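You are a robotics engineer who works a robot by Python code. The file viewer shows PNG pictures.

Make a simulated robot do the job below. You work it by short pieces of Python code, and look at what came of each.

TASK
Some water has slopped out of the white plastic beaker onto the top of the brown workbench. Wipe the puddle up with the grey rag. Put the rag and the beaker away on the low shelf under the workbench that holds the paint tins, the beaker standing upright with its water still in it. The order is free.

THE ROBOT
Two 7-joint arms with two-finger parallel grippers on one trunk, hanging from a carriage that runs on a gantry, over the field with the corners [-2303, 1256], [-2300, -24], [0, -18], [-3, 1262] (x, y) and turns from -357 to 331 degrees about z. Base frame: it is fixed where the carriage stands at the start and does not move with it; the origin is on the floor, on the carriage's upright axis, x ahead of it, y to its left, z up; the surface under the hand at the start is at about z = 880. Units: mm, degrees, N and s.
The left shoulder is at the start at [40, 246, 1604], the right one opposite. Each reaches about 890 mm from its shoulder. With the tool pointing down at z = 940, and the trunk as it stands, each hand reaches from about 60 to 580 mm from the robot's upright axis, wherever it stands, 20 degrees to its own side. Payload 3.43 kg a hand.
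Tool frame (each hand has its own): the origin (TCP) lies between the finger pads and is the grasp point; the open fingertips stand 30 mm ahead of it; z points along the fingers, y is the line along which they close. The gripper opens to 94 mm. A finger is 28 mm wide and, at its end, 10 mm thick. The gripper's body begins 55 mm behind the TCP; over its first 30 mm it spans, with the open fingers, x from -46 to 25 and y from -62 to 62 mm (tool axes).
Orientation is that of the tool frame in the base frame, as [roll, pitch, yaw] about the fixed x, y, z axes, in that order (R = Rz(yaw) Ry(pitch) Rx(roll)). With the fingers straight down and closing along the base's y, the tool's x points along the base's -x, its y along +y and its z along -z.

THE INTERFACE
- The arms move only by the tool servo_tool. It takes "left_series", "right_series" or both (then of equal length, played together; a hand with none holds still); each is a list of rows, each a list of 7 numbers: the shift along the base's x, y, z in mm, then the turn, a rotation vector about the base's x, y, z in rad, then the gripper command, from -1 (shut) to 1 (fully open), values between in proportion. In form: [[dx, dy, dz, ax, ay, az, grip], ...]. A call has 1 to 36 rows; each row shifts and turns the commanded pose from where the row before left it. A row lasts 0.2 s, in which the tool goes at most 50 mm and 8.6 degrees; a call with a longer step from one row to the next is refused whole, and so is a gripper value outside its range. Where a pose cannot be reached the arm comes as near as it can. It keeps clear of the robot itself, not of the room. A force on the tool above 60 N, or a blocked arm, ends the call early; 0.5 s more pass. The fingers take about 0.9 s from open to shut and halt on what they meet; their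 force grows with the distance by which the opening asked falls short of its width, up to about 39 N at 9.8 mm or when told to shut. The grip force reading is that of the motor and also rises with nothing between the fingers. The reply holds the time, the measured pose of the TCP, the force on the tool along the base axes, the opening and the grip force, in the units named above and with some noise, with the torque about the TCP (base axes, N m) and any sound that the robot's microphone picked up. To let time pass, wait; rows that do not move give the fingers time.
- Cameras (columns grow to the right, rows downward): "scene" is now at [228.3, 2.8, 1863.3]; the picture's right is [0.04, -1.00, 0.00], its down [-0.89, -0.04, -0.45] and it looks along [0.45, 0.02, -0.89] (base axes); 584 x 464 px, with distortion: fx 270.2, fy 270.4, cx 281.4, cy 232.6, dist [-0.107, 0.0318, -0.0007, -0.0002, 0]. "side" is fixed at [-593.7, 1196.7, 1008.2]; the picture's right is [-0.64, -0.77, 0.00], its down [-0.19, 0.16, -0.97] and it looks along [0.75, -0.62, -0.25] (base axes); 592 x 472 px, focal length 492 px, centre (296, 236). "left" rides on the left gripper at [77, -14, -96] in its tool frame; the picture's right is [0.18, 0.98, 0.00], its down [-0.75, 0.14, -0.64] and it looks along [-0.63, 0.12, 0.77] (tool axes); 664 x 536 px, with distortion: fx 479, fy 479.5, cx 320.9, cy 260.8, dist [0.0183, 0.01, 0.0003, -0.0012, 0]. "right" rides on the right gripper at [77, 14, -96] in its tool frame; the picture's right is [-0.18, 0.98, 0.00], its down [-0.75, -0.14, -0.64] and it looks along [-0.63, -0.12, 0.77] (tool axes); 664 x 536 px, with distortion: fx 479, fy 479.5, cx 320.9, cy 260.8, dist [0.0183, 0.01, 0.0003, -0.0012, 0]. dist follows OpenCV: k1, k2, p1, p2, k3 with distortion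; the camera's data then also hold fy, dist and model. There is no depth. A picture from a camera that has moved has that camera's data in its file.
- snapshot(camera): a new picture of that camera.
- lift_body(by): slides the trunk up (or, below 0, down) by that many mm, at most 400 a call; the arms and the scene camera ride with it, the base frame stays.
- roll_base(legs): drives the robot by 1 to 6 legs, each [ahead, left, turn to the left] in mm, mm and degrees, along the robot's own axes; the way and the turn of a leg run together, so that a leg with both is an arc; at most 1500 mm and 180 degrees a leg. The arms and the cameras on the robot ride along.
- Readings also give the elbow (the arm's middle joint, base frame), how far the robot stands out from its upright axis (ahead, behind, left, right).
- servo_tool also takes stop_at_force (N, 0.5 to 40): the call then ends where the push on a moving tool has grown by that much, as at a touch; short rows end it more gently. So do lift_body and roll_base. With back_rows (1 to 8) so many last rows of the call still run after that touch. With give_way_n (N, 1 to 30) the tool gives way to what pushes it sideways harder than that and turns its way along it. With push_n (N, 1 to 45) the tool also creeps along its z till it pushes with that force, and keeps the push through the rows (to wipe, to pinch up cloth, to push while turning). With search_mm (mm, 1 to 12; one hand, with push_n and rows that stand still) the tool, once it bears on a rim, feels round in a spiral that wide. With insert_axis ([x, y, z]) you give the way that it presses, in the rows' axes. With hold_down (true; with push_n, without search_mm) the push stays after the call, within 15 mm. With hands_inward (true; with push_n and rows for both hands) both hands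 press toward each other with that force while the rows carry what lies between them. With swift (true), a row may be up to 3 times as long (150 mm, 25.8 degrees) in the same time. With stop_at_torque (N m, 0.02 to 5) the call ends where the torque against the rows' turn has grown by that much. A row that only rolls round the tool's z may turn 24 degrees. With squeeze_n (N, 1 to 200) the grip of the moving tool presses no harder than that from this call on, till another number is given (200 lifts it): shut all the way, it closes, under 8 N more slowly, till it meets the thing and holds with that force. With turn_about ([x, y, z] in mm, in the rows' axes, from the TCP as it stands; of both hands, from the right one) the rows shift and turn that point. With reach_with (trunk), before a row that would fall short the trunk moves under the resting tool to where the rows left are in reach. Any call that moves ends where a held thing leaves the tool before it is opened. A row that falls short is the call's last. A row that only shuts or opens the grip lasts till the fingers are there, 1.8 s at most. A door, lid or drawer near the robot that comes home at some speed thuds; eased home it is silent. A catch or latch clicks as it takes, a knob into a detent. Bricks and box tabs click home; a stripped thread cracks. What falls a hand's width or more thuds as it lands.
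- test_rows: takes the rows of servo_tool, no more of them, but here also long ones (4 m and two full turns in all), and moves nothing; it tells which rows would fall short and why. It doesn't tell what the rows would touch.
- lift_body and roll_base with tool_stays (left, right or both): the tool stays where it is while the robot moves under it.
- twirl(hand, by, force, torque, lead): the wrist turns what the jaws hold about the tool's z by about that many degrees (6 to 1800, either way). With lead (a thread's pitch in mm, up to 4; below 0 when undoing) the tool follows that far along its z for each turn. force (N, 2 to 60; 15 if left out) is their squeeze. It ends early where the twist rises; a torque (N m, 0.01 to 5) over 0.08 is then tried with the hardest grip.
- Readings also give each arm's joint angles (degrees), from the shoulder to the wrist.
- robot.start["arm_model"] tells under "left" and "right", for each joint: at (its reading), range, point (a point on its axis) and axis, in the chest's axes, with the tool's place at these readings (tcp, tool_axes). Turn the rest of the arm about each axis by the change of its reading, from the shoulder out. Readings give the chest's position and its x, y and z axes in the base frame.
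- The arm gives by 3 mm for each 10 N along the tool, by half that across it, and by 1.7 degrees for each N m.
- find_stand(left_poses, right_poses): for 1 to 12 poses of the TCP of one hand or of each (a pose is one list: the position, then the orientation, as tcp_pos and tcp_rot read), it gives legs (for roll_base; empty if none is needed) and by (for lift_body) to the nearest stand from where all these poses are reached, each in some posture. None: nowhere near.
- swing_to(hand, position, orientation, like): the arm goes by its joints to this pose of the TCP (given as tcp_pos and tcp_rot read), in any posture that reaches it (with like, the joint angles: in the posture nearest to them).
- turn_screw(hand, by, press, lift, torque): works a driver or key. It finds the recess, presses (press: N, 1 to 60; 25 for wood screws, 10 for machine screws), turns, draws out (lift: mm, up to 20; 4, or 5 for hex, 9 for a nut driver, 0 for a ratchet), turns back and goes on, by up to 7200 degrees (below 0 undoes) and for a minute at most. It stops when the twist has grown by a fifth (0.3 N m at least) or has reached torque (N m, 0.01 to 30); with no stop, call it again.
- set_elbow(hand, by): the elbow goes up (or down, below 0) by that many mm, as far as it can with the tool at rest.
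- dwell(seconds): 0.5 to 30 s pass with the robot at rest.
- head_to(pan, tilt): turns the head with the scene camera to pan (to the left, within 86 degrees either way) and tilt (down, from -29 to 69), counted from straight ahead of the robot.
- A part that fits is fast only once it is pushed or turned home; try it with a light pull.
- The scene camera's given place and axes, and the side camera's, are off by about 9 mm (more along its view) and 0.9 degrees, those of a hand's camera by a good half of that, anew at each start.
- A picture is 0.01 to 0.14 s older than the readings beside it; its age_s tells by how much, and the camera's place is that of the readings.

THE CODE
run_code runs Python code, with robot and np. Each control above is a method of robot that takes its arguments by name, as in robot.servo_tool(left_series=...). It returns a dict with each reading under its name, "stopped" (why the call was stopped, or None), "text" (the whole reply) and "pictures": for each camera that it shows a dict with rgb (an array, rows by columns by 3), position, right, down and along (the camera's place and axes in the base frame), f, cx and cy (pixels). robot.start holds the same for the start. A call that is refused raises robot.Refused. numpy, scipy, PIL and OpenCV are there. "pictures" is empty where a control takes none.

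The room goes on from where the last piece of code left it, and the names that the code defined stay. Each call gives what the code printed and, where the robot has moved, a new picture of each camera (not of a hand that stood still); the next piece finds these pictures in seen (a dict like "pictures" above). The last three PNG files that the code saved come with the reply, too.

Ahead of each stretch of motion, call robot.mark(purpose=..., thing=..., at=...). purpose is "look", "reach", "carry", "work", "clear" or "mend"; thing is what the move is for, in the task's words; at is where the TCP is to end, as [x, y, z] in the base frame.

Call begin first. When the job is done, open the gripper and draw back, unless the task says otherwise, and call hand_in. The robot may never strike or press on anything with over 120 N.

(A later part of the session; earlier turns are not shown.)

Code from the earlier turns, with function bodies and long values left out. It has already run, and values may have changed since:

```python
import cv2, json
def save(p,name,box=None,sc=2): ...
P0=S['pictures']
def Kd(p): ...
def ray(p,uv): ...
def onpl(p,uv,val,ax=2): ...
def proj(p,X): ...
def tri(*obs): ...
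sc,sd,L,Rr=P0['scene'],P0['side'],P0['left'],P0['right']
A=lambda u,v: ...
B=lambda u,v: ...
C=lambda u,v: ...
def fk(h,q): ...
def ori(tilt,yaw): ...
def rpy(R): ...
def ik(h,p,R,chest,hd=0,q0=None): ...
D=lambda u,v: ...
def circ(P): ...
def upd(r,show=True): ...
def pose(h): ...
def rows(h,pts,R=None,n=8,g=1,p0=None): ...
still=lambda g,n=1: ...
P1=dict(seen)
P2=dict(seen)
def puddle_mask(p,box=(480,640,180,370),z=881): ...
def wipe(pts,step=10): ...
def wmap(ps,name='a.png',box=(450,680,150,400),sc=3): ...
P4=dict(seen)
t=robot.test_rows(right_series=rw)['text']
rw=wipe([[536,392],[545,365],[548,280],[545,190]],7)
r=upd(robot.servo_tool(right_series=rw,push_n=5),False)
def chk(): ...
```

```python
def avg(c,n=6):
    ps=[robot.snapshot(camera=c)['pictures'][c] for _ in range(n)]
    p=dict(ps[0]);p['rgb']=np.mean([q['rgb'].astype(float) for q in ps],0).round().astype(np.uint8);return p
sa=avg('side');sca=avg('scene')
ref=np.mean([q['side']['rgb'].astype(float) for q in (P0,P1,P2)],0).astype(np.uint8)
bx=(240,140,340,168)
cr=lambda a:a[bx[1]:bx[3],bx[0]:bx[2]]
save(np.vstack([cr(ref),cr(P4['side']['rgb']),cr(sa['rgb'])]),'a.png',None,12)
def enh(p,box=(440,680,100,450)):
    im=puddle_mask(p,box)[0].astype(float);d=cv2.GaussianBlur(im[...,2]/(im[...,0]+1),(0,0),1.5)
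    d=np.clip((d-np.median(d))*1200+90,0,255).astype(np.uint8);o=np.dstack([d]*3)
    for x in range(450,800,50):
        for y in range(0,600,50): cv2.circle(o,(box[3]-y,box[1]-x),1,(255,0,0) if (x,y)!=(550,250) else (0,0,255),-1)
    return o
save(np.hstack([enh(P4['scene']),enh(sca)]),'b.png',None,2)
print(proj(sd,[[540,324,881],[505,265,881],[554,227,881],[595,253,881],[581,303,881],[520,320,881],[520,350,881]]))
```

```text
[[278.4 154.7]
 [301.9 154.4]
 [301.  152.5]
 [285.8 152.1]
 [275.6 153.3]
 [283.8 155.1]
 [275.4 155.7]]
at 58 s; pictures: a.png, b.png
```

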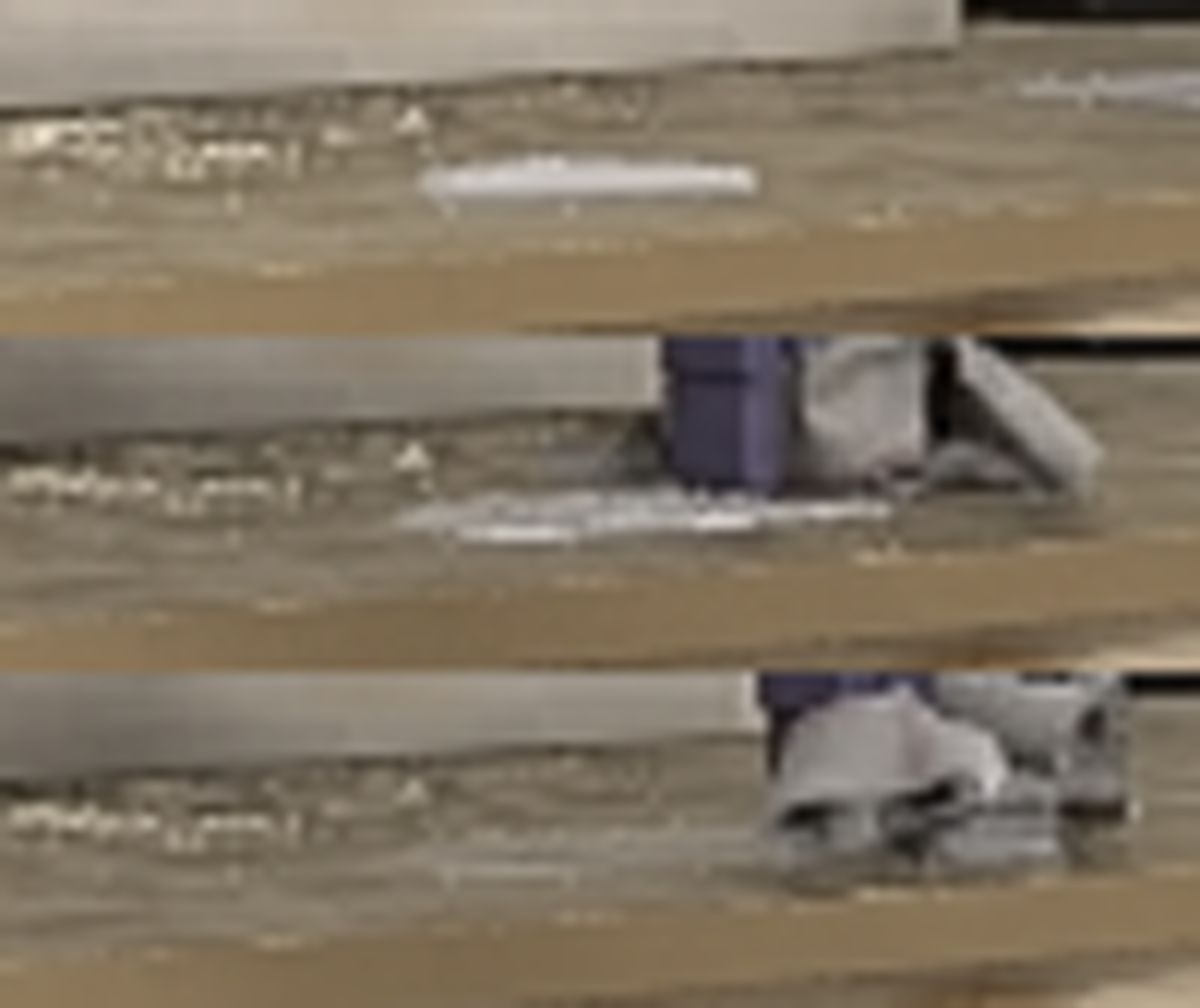

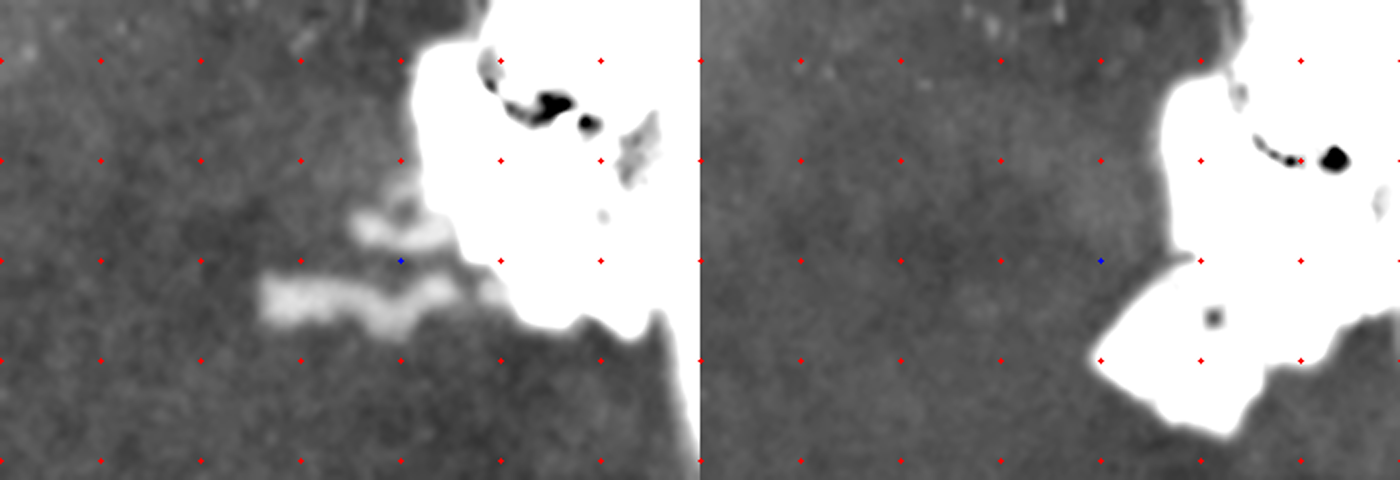

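```python
Rr45=ori(45,5)
rw=rows('right',[[552,183,970],[580,150,1095]],Rr45,11,-1)
t=robot.test_rows(right_series=rw)['text'];print(t)
if 'every row' in t:
    robot.mark(purpose='carry',thing='grey rag',at=[580,150,1095])
    r=upd(robot.servo_tool(right_series=rw+still(-1,2)))
    sa=avg('side');sca=avg('scene')
    bx=(250,130,370,168)
    save(np.vstack([cr(ref),cr(sa['rgb'])]),'a.png',None,10)
    save(np.hstack([puddle_mask(sca,(420,680,50,450))[0],enh(sca,(420,680,50,450))]),'b.png',None,2)
```

```text
every row is in reach
time_s: 60.8
left_tcp_pos: [539.2, 729.9, 1064.1]
left_tcp_rot: [179.5, 44.9, -165.3]
left_wrist_force: [0.0, -0.2, -1.3]
left_mean force: [-0.09, -0.05, -1.8]
left_ft_torque: [0.01, 0.01, 0.02]
left_gripper_width: 75.2
left_grasp_force: 11.2
left_joint angles: [6.9, -8.5, 19.2, 113.4, 16.4, -71.3, -25.5]
left_elbow: [105.5, 549.9, 1069.3]
right_tcp_pos: [580.7, 147.0, 1092.8]
right_tcp_rot: [-179.9, 44.6, -175.0]
right_wrist_force: [-0.8, 0.1, 0.2]
right_mean force: [0.35, -0.22, -0.46]
right_ft_torque: [0.02, 0.01, 0.04]
right_gripper_width: 6.3
right_grasp_force: 18.0
right_joint angles: [12.7, 10.0, -6.7, 110.6, -33.2, -74.6, 39.8]
right_elbow: [140.8, 39.9, 1079.5]
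right joints allow a turn about the tool's z of: [140.0, -320.0]
trunk travel left (down, up): [-552.0, 229.0]
robot x, y, heading: [-2.2, 347.4, 0.1]
stands out: [613.0, 94.0, 444.0, 362.0]
chest position: [-1.0, 339.7, 1399.1]
chest axes: [[1.0, 0.0, -0.0001], [0.0, 1.0, -0.0002], [0.0001, 0.0002, 1.0]]
head pan, tilt: [2.3, 63.4]
at 66 s; pictures: scene, right, side, a.png, b.png
```

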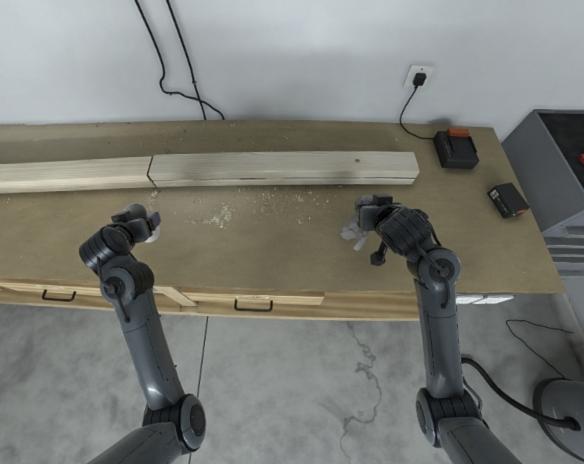

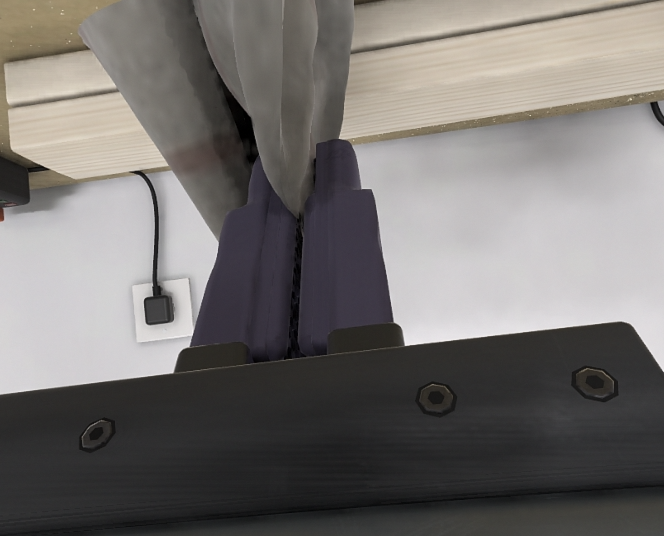

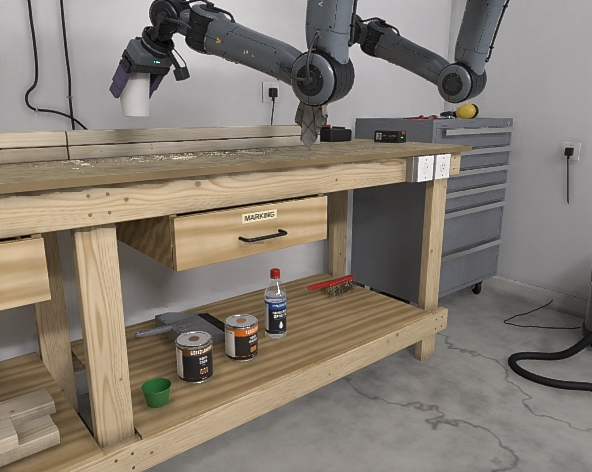

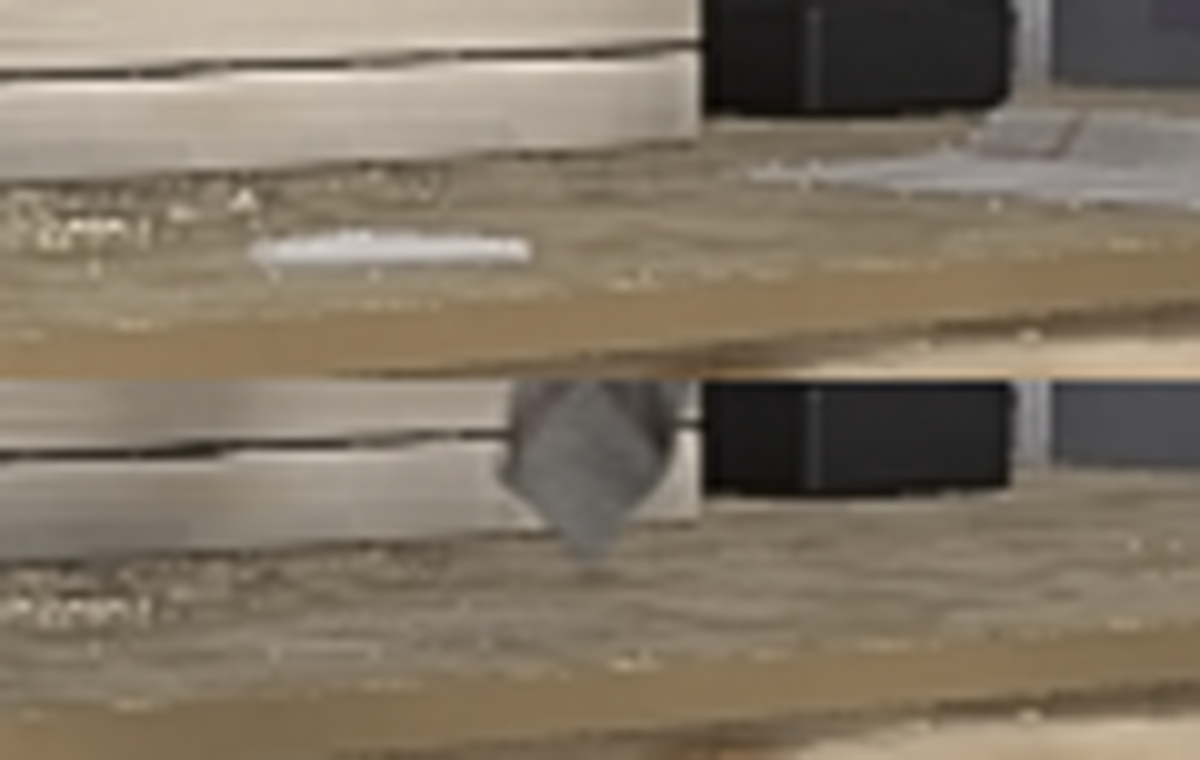

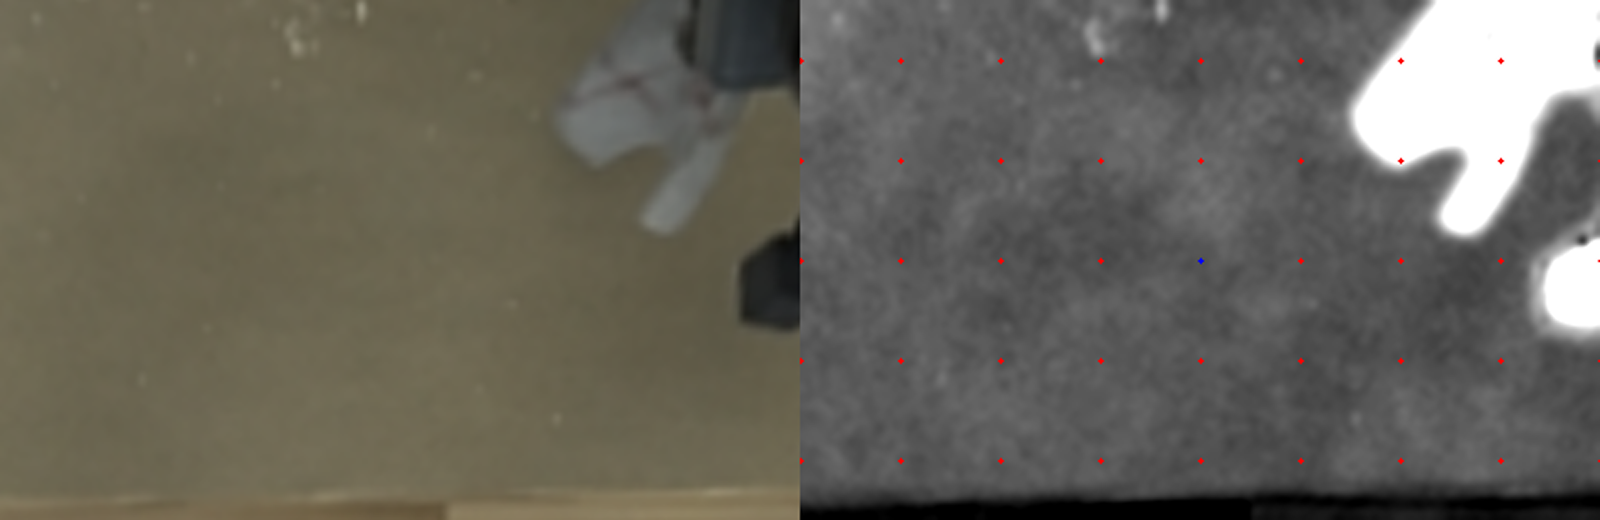

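```python
print('vac',onpl(sc,(470,400),450),onpl(sc,(400,420),0))
for _ in range(3): sa=avg('side')
save(np.vstack([cr(ref),cr(sa['rgb'])]),'a.png',None,10)
robot.mark(purpose='carry',thing='white plastic beaker and grey rag',at=[570,70,297])
r=upd(robot.roll_base(legs=[[-250,-345,0]]))
```

```text
vac [  83.4 -898.8  450. ] [ -70.2 -723.2    0. ]
time_s: 70.1
left_tcp_pos: [295.7, 377.5, 1064.2]
left_tcp_rot: [179.4, 45.0, -165.7]
left_wrist_force: [0.3, 0.5, -1.2]
left_ft_torque: [0.0, 0.03, 0.02]
left_gripper_width: 75.2
left_grasp_force: 11.3
left_joint angles: [6.9, -8.5, 19.2, 113.4, 16.4, -71.3, -25.5]
left_elbow: [-136.0, 198.7, 1067.3]
right_tcp_pos: [332.0, -205.1, 1094.0]
right_tcp_rot: [179.9, 44.6, -175.4]
right_wrist_force: [-0.8, 0.5, -0.4]
right_ft_torque: [-0.02, 0.01, 0.02]
right_gripper_width: 6.3
right_grasp_force: 18.1
right_joint angles: [12.7, 10.0, -6.7, 110.6, -33.2, -74.6, 39.8]
right_elbow: [-103.7, -309.5, 1081.9]
trunk travel left (down, up): [-552.0, 229.0]
robot x, y, heading: [-250.1, -5.8, -0.5]
stands out: [612.0, 94.0, 444.0, 362.0]
chest position: [-248.9, -8.4, 1399.5]
chest axes: [[1.0, -0.0063, -0.0003], [0.0063, 1.0, -0.0001], [0.0003, 0.0001, 1.0]]
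head pan, tilt: [2.3, 63.4]
at 70 s; pictures: scene, right, left, side, a.png
```

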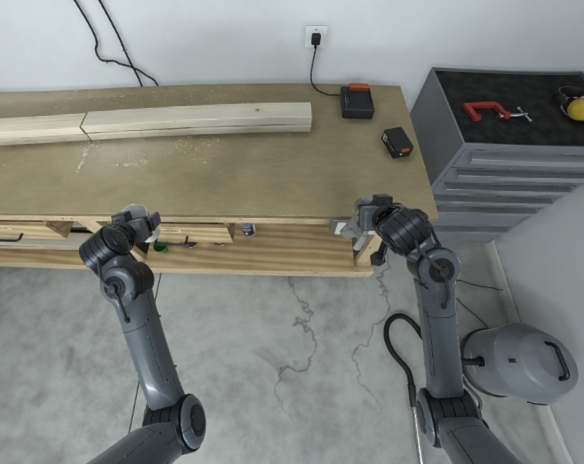

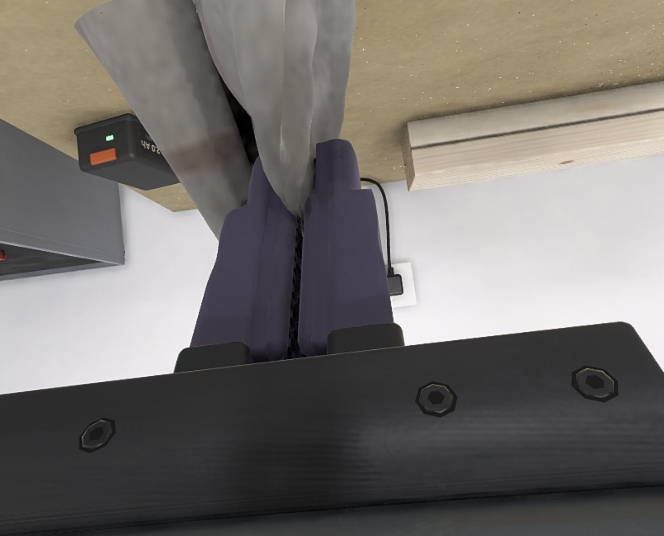

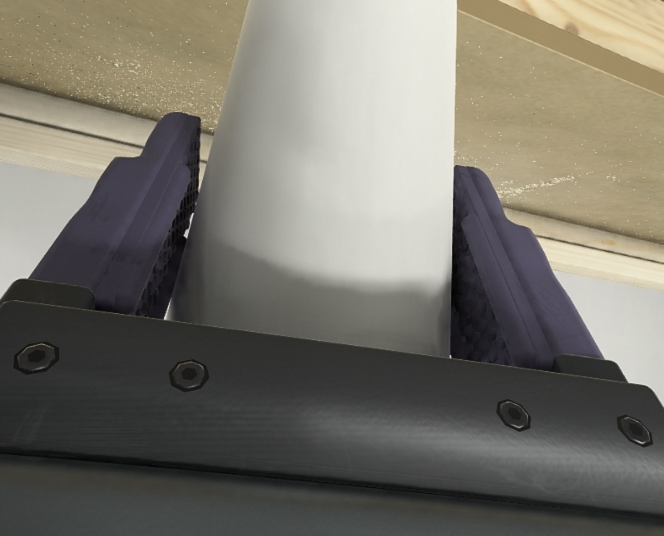

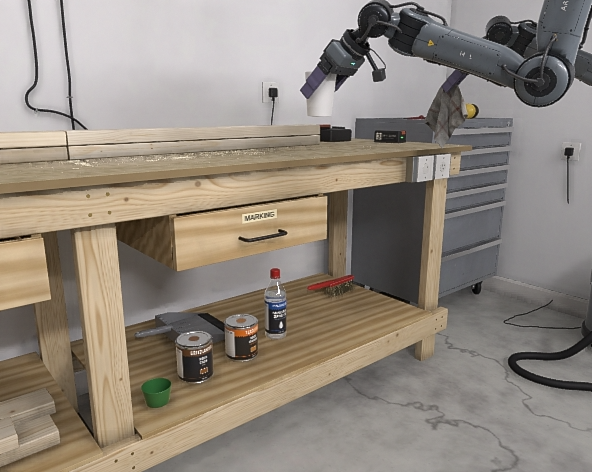

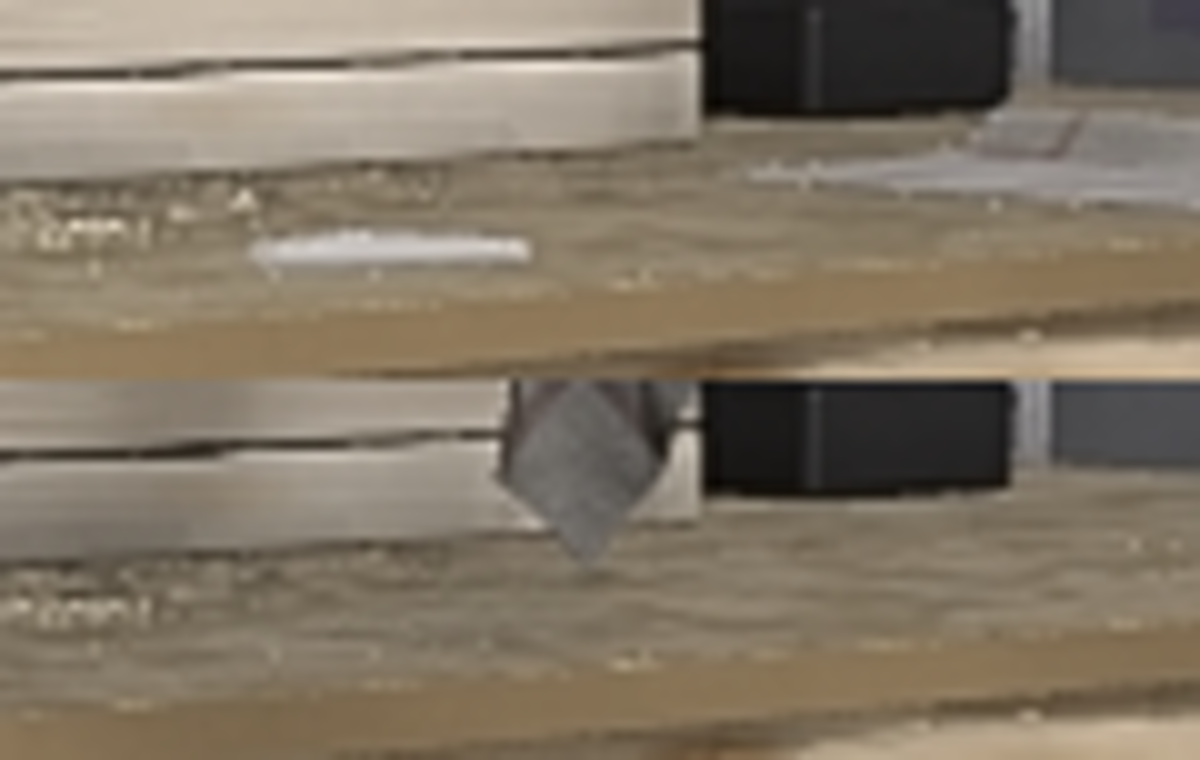

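```python
P5=dict(seen);sca=avg('scene')
save(np.vstack([puddle_mask(sca,(420,780,-300,560))[0],enh(sca,(420,780,-300,560))]),'b.png',None,1.5)
print('socket',onpl(sca,(338,236),762),'handle',onpl(sca,(180,244),697))
r=upd(robot.lift_body(by=-400),False);print(r['stopped'],r['left_tcp_pos'])
if r['stopped'] is None: r=upd(robot.lift_body(by=-148))
```

```text
socket [ 422.2 -202.   762. ] handle [397.6 408.4 697. ]
None [294.7, 378.1, 663.9]
time_s: 82.5
left_tcp_pos: [296.5, 378.6, 516.1]
left_tcp_rot: [179.5, 45.2, -165.6]
left_wrist_force: [0.4, 0.7, -2.0]
left_ft_torque: [0.01, -0.01, 0.02]
left_gripper_width: 75.2
left_grasp_force: 11.3
left_joint angles: [7.0, -8.4, 19.0, 113.4, 16.6, -71.3, -25.5]
left_elbow: [-136.1, 198.0, 521.8]
right_tcp_pos: [334.3, -204.6, 544.7]
right_tcp_rot: [179.9, 44.6, -175.4]
right_wrist_force: [0.5, -0.5, 0.5]
right_ft_torque: [-0.03, -0.01, 0.0]
right_gripper_width: 6.3
right_grasp_force: 18.1
right_joint angles: [12.8, 10.0, -6.7, 110.6, -33.2, -74.7, 39.7]
right_elbow: [-106.6, -309.2, 531.9]
trunk travel left (down, up): [-4.0, 777.0]
robot x, y, heading: [-250.3, -6.0, -0.5]
stands out: [614.0, 94.0, 444.0, 362.0]
chest position: [-247.5, -8.6, 850.3]
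chest axes: [[1.0, -0.0062, 0.0001], [0.0062, 1.0, 0.0], [-0.0001, 0.0, 1.0]]
head pan, tilt: [2.3, 63.4]
at 83 s; pictures: scene, right, left, side, b.png
```

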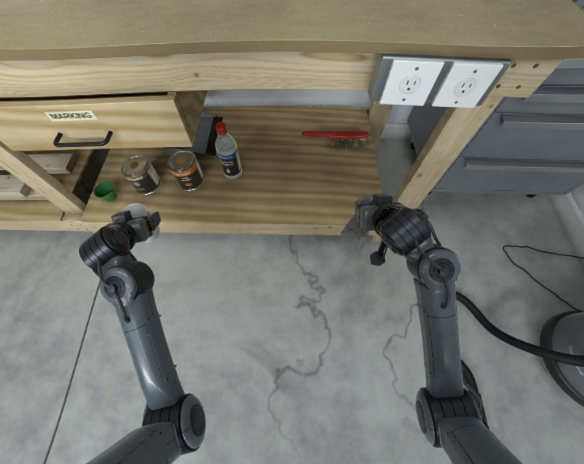

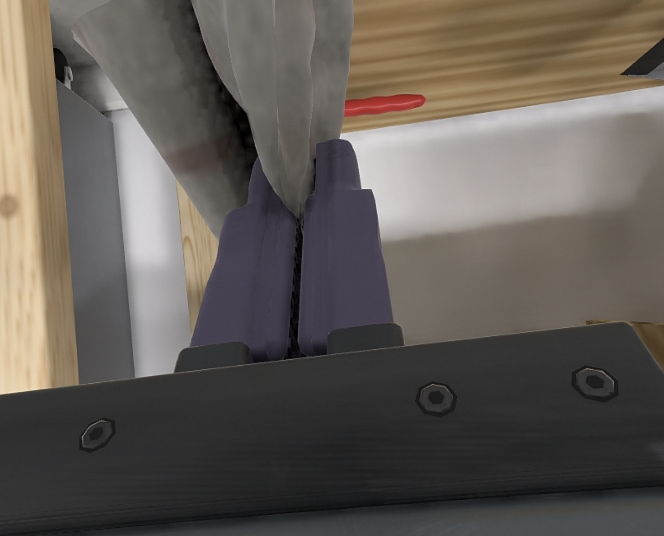

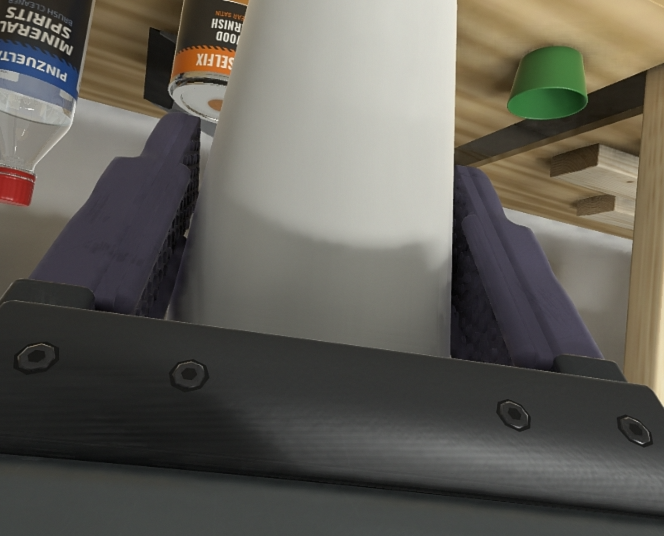

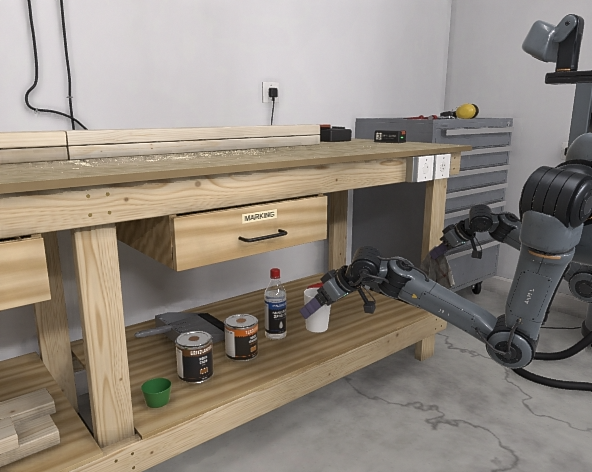

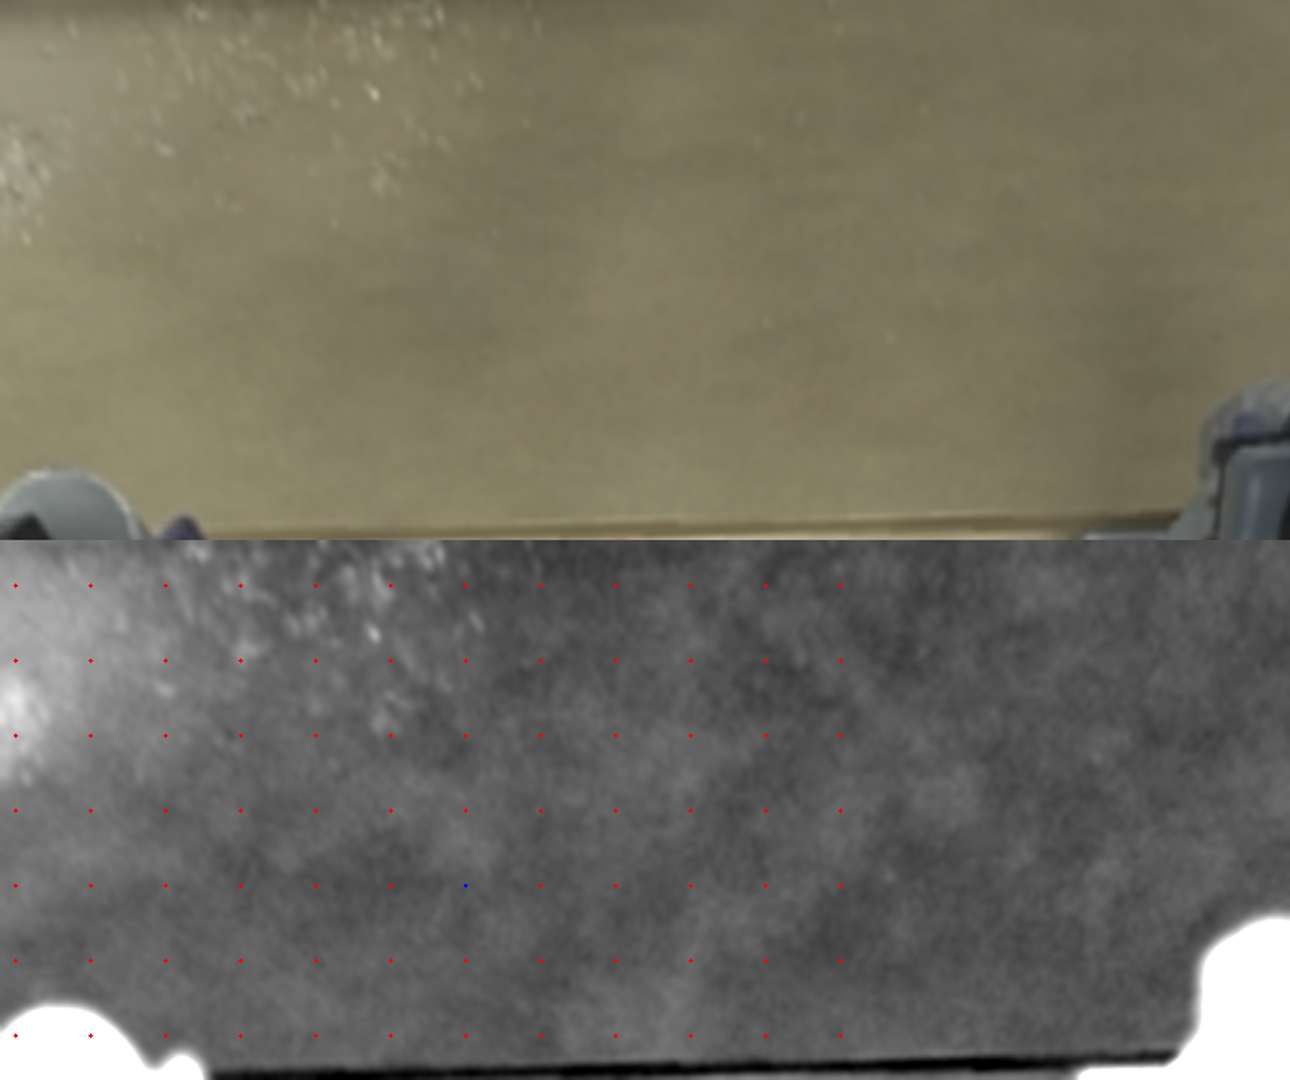

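```python
P6=dict(seen);s6=avg('scene')
save(s6,'a.png',(70,60,460,270),3.5)
print('cap',tri((s6,(220.5,125)),(sd,B(646,268))), tri((s6,(220.5,125)),(P6['left'],(8,204))))
print('tin2 lid',tri((s6,(181,160)),(sd,B(543,422))))
print('tin1 lid',tri((s6,(135,165)),(sd,B(402,475))))
print('green rim',tri((s6,(104,189)),(sd,B(289,615))),tri((s6,(104,189)),(P6['left'],(547,103))))
print('brush tip',tri((s6,(302,133.5)),(sd,B(742,325))),tri((s6,(302,133.5)),(P6['right'],(425,100))))
print('drawer corner',tri((s6,(191,147)),(sd,B(802,176))))
print('shelf corner',tri((s6,(82,221)),(sd,B(245,778))))
for z in (215,225):
    print(z,[onpl(s6,u,z) for u in [(200,223),(300,225),(340,226),(233,179),(393,205),(378,170),(345,148)]])
im=puddle_mask(s6,(380,1100,-500,700),222)[0]
for x in range(400,1100,100):
    for y in range(-500,700,100): cv2.circle(im,(700-y,1100-x),3,(255,0,0) if (x,y)!=(600,0) else (0,0,255),-1)
save(im,'b.png',None,1)
```

```text
cap (array([696.8, 222.7, 474.5]), [0.3, 0.3]) (array([700.2, 224. , 472. ]), [0.1, 0.1])
tin2 lid (array([656.3, 393.6, 344.9]), [1.1, 1.1])
tin1 lid (array([635.3, 572.3, 344. ]), [4.1, 4.1])
green rim (array([574.8, 722.3, 272.9]), [5.9, 5.9]) (array([553.7, 705.6, 290.6]), [4.6, 4.6])
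brush tip (array([860.3, -64.8, 290.1]), [1.4, 1.4]) (array([856.4, -60.8, 292.2]), [4.1, 4.1])
drawer corner (array([437.6, 224.2, 636.9]), [0.8, 0.8])
shelf corner (array([460.5, 816.4, 212. ]), [6.1, 6.1])
215 [array([458.8, 319.5, 215. ]), array([462.8, -60.7, 215. ]), array([ 463.8, -211.8,  215. ]), array([670. , 217.2, 215. ]), array([ 566.3, -432.3,  215. ]), array([ 741.9, -395.3,  215. ]), array([ 861.2, -262.2,  215. ])]
225 [array([453.5, 315.8, 225. ]), array([457.5, -60.1, 225. ]), array([ 458.4, -209.5,  225. ]), array([662.3, 214.7, 225. ]), array([ 559.8, -427.5,  225. ]), array([ 733.4, -390.9,  225. ]), array([ 851.3, -259.3,  225. ])]
at 88 s; pictures: a.png, b.png
```

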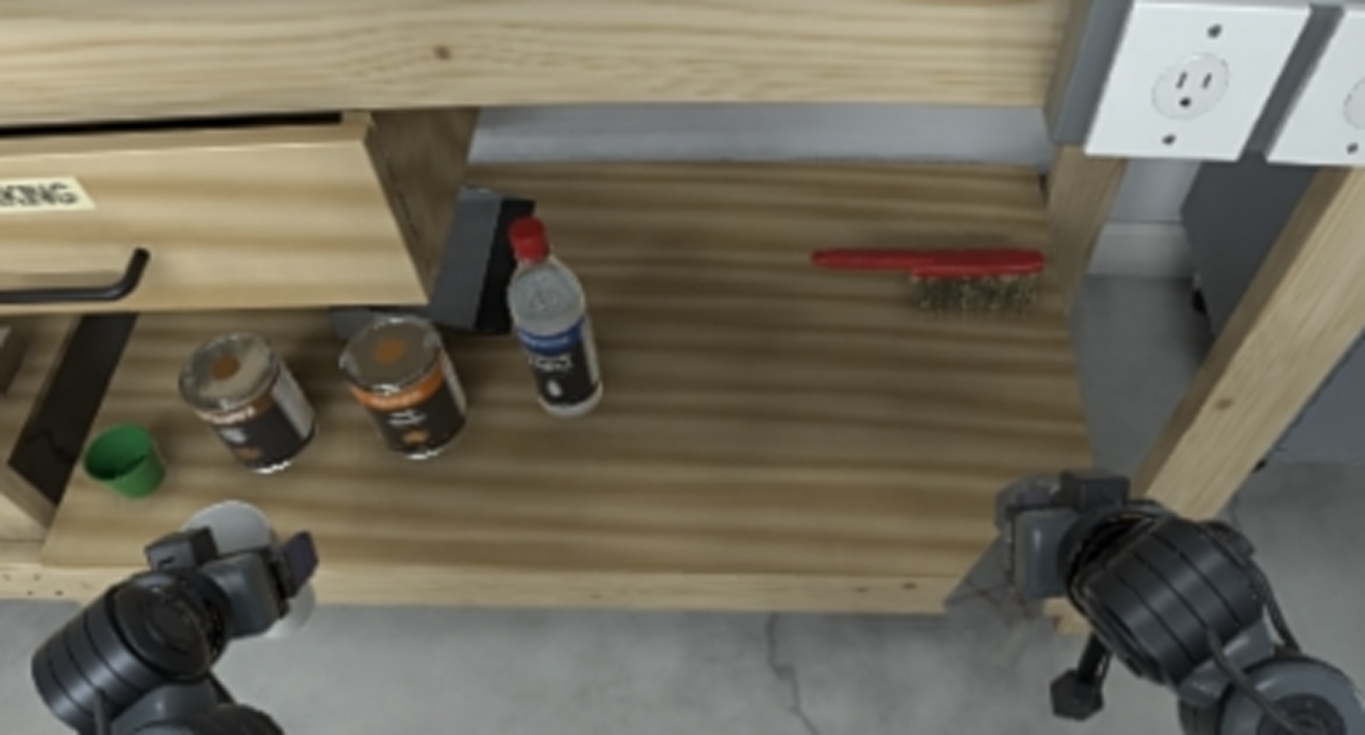

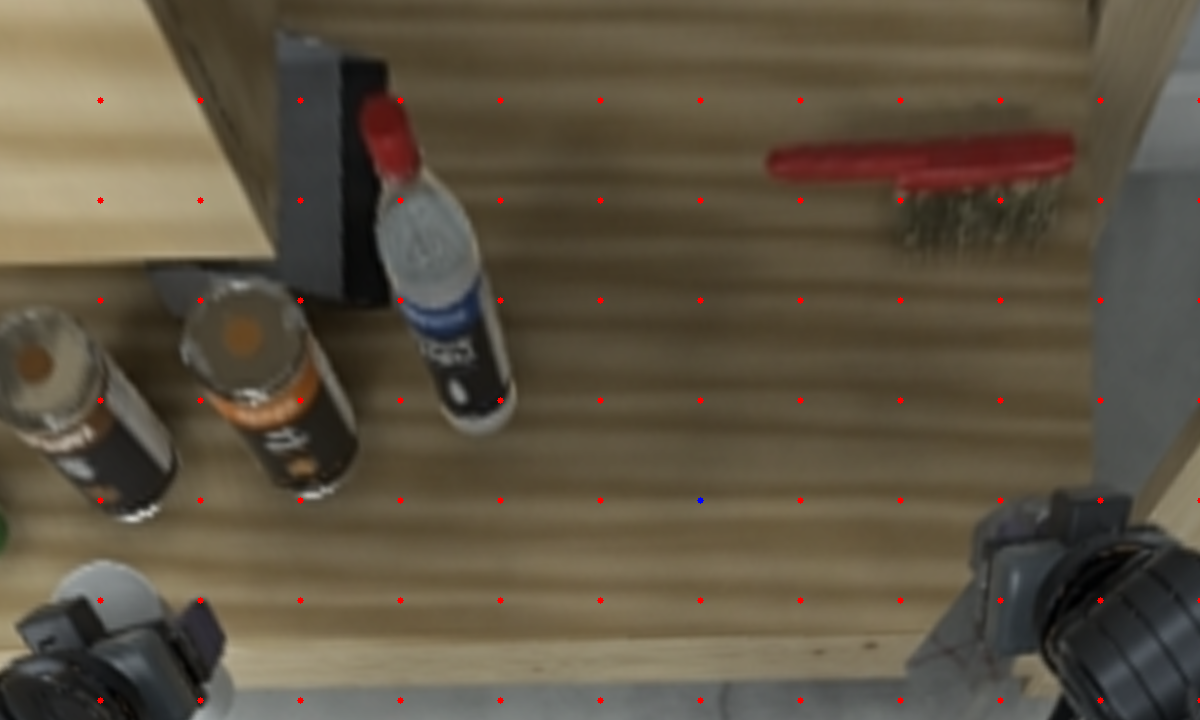

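```python
for x in (460,500,550):
    print(x,[onpl(s6,u,x,0) for u in [(393,205),(445,109)]],[onpl(P6['right'],u,x,0) for u in [(50,0),(78,385)]])
Rl=ori(45,-12);Rr2=ori(45,8)
lw=rows('left',[345,80,365],Rl,16,-1);rw=rows('right',[375,-140,465],Rr2,16,-1)
t=robot.test_rows(left_series=lw,right_series=rw)['text'];print(t)
if 'every row' in t:
    robot.mark(purpose='carry',thing='white plastic beaker and grey rag',at=[580,80,365])
    r=upd(robot.servo_tool(left_series=lw,right_series=rw))
```

```text
460 [array([ 460. , -355.1,  377.5]), array([ 460. , -332.1,  749.8])] [array([ 460. , -346.8,  366.9]), array([ 460. , -348.2,  581.8])]
500 [array([ 500. , -384.1,  316.4]), array([ 500. , -359.2,  719.7])] [array([ 500. , -369.5,  336.1]), array([ 500. , -371.1,  585.2])]
550 [array([ 550. , -420.4,  240. ]), array([ 550. , -393.1,  682.1])] [array([ 550. , -397.9,  297.6]), array([ 550. , -399.7,  589.6])]
every row is in reach
time_s: 91.7
left_tcp_pos: [344.6, 78.8, 365.6]
left_tcp_rot: [179.9, 44.7, 168.0]
left_wrist_force: [0.0, -0.4, -1.3]
left_ft_torque: [0.0, 0.02, 0.04]
left_gripper_width: 75.2
left_grasp_force: 11.8
left_joint angles: [6.2, -8.6, -11.9, 83.7, 8.6, -46.2, -10.3]
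left_elbow: [-143.7, 178.4, 521.6]
right_tcp_pos: [372.4, -141.3, 465.6]
right_tcp_rot: [-179.7, 44.9, -171.9]
right_wrist_force: [0.3, -0.5, -0.5]
right_ft_torque: [0.0, 0.0, 0.0]
right_gripper_width: 6.3
right_grasp_force: 17.9
right_joint angles: [20.5, 16.9, -29.7, 93.5, -12.8, -60.6, 39.1]
right_elbow: [-69.4, -338.9, 552.6]
left joints allow a turn about the tool's z of: [320.0, 0.0]
right joints allow a turn about the tool's z of: [90.0, -320.0]
trunk travel left (down, up): [-4.0, 777.0]
robot x, y, heading: [-250.4, -6.0, -0.5]
stands out: [653.0, 94.0, 311.0, 406.0]
chest position: [-247.8, -8.6, 851.2]
chest axes: [[1.0, -0.0062, -0.0001], [0.0062, 1.0, -0.0001], [0.0001, 0.0001, 1.0]]
head pan, tilt: [2.3, 63.4]
at 92 s; pictures: scene, right, left, side
```

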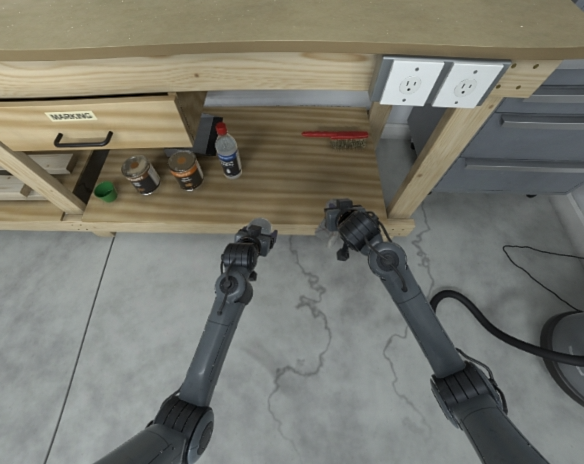

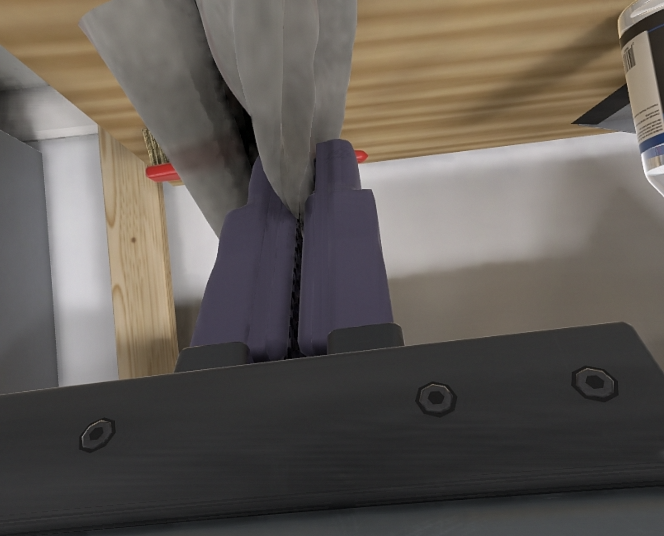

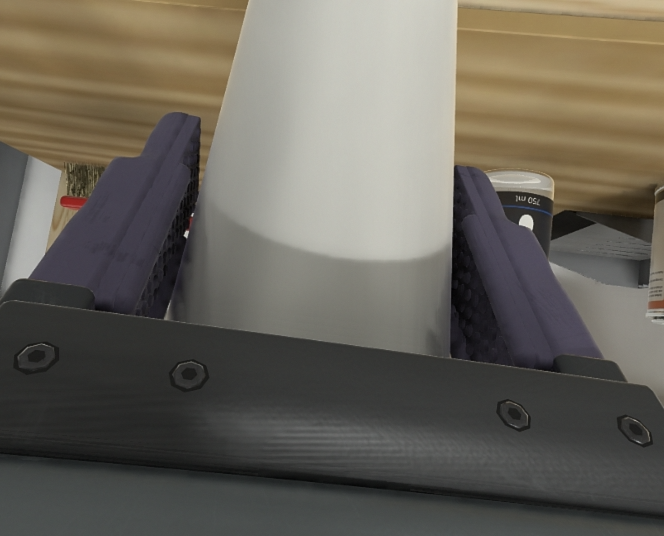

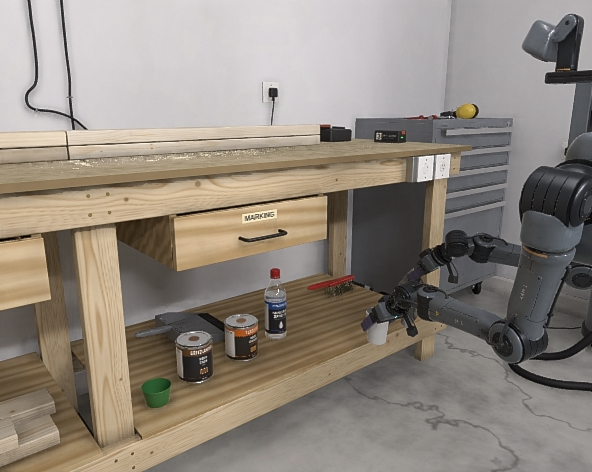

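```python
robot.mark(purpose='carry',thing='white plastic beaker',at=[595,76,293])
r=upd(robot.roll_base(legs=[[232,0,0]]),False);print(r['stopped'],r['left_tcp_pos'],r['right_tcp_pos'],r['robot x, y, heading'])
if r['stopped'] is None:
    r=upd(robot.servo_tool(left_series=rows('left',[595,76,318],Rl,6,-1)+still(-1,2)),False);print(r['stopped'],r['left_tcp_pos'],r['left_mean force'])
    r=upd(robot.servo_tool(left_series=[[0,0,-2.5,0,0,0,-1]]*20,stop_at_force=3))
    save(robot.snapshot(camera='side')['pictures']['side'],'a.png',(250,220,460,400),5)
```

```text
None [581.6, 76.4, 366.3] [610.3, -143.2, 464.7] [-9.9, -6.3, -0.4]
None [596.9, 74.4, 316.1] [-0.04, -0.03, -1.73]
time_s: 99.8
left_tcp_pos: [594.9, 75.5, 301.9]
left_tcp_rot: [179.9, 44.7, 167.9]
left_wrist_force: [0.3, -1.0, -1.2]
left_ft_torque: [0.0, -0.04, 0.04]
left_gripper_width: 75.2
left_grasp_force: 11.2
left_joint angles: [10.6, -8.8, -9.8, 68.3, 5.7, -35.3, -8.3]
left_elbow: [120.9, 175.1, 528.0]
right_tcp_pos: [609.9, -143.3, 464.5]
right_tcp_rot: [-179.7, 44.9, -172.0]
right_wrist_force: [-0.1, -0.9, 0.3]
right_ft_torque: [0.0, -0.01, 0.02]
right_gripper_width: 6.3
right_grasp_force: 17.9
right_joint angles: [20.5, 16.8, -29.6, 93.5, -12.9, -60.7, 39.1]
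right_elbow: [168.4, -342.3, 551.9]
left joints allow a turn about the tool's z of: [310.0, 0.0]
trunk travel left (down, up): [-5.0, 776.0]
robot x, y, heading: [-9.9, -6.3, -0.4]
stands out: [653.0, 94.0, 312.0, 406.0]
chest position: [-10.2, -10.2, 851.0]
chest axes: [[1.0, -0.0078, -0.0003], [0.0078, 1.0, 0.0], [0.0003, 0.0, 1.0]]
head pan, tilt: [2.3, 63.4]
stopped in row 9 (left hand): the force on the tool changed by as much as was asked; the commanded pose now lies on the row's line, as far along as the tool got
at 100 s; pictures: scene, right, left, side, a.png
```

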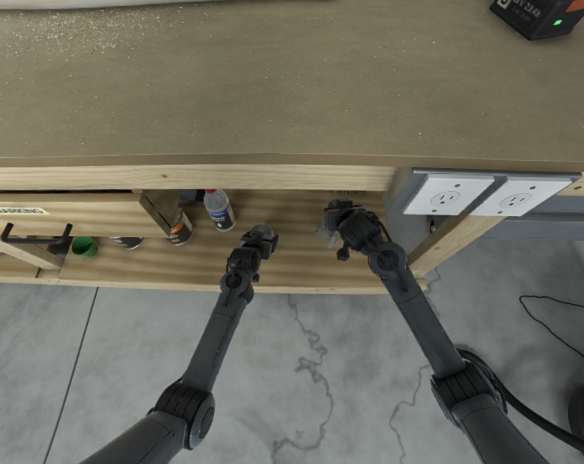

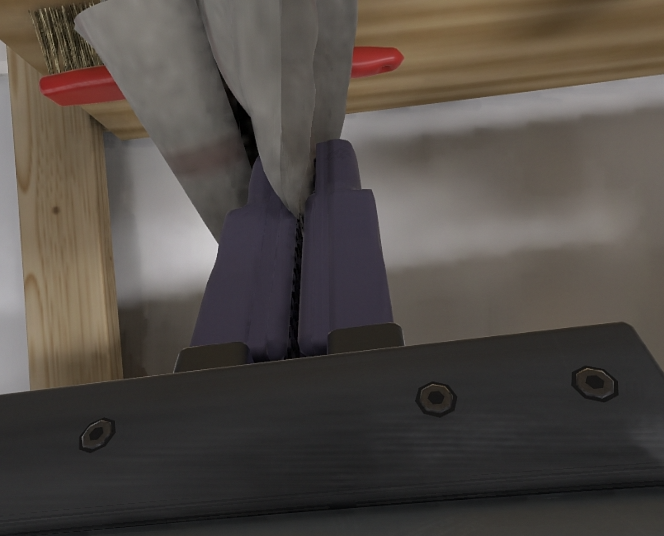

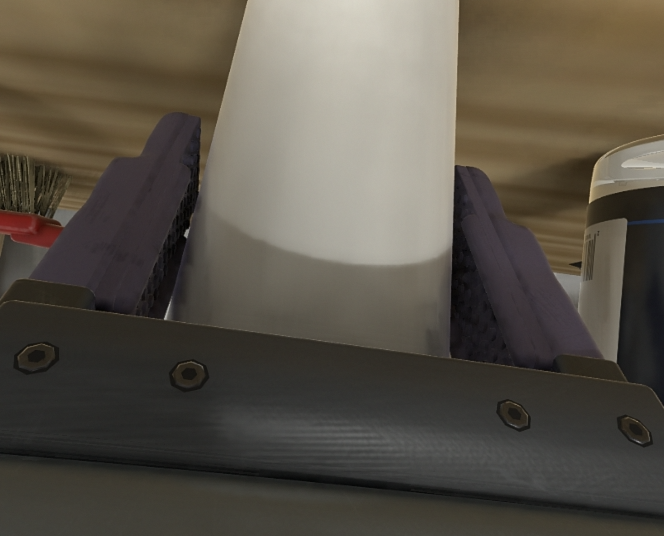

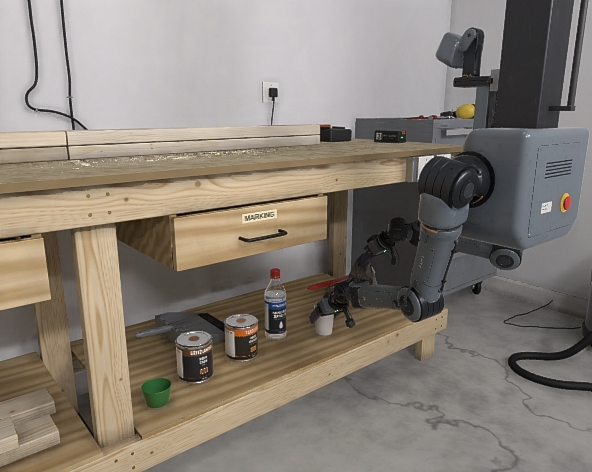

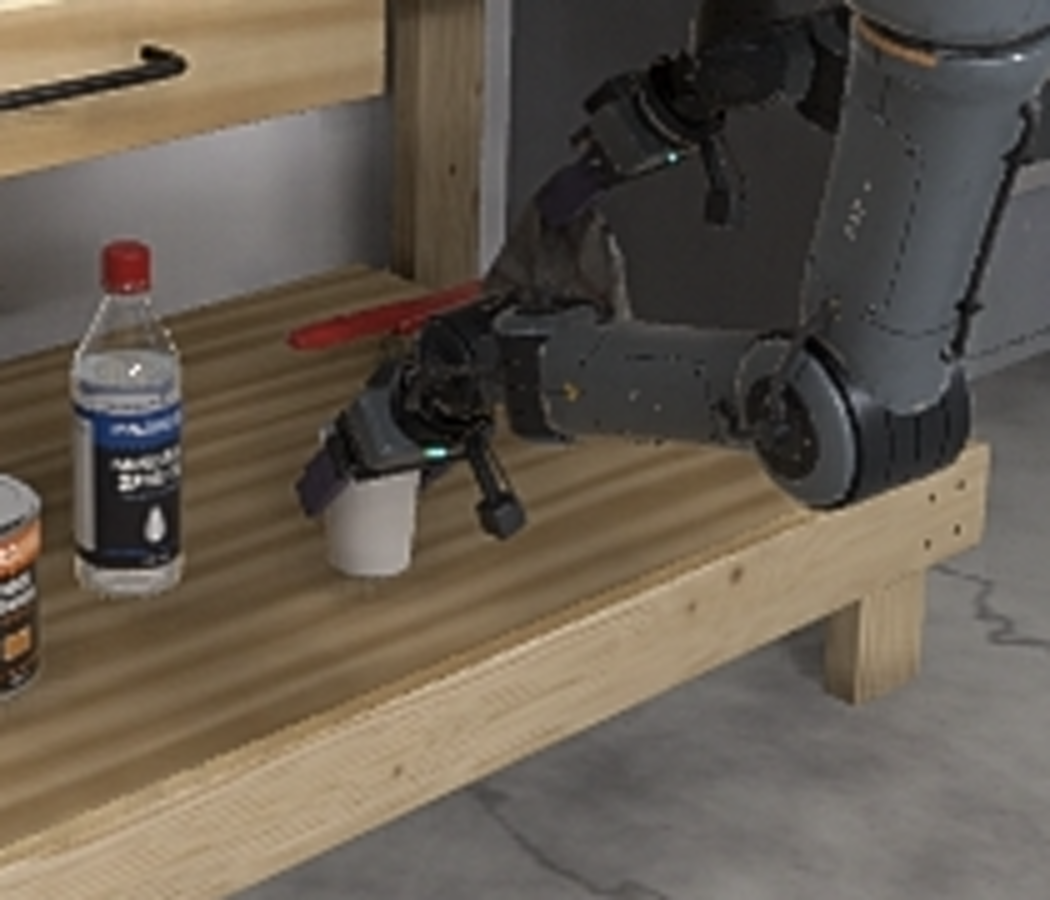

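```python
P7=dict(seen)
r=upd(robot.dwell(seconds=0.8),False);print(r['left_mean force'],r['left_tcp_pos'])
s7=avg('scene')
save(np.vstack([puddle_mask(s7,(420,700,0,500))[0],enh(s7,(420,700,0,500))]),'b.png',None,2)
```

```text
[0.12, 0.15, -1.24] [595.2, 74.9, 301.0]
at 105 s; pictures: scene, side, b.png
```

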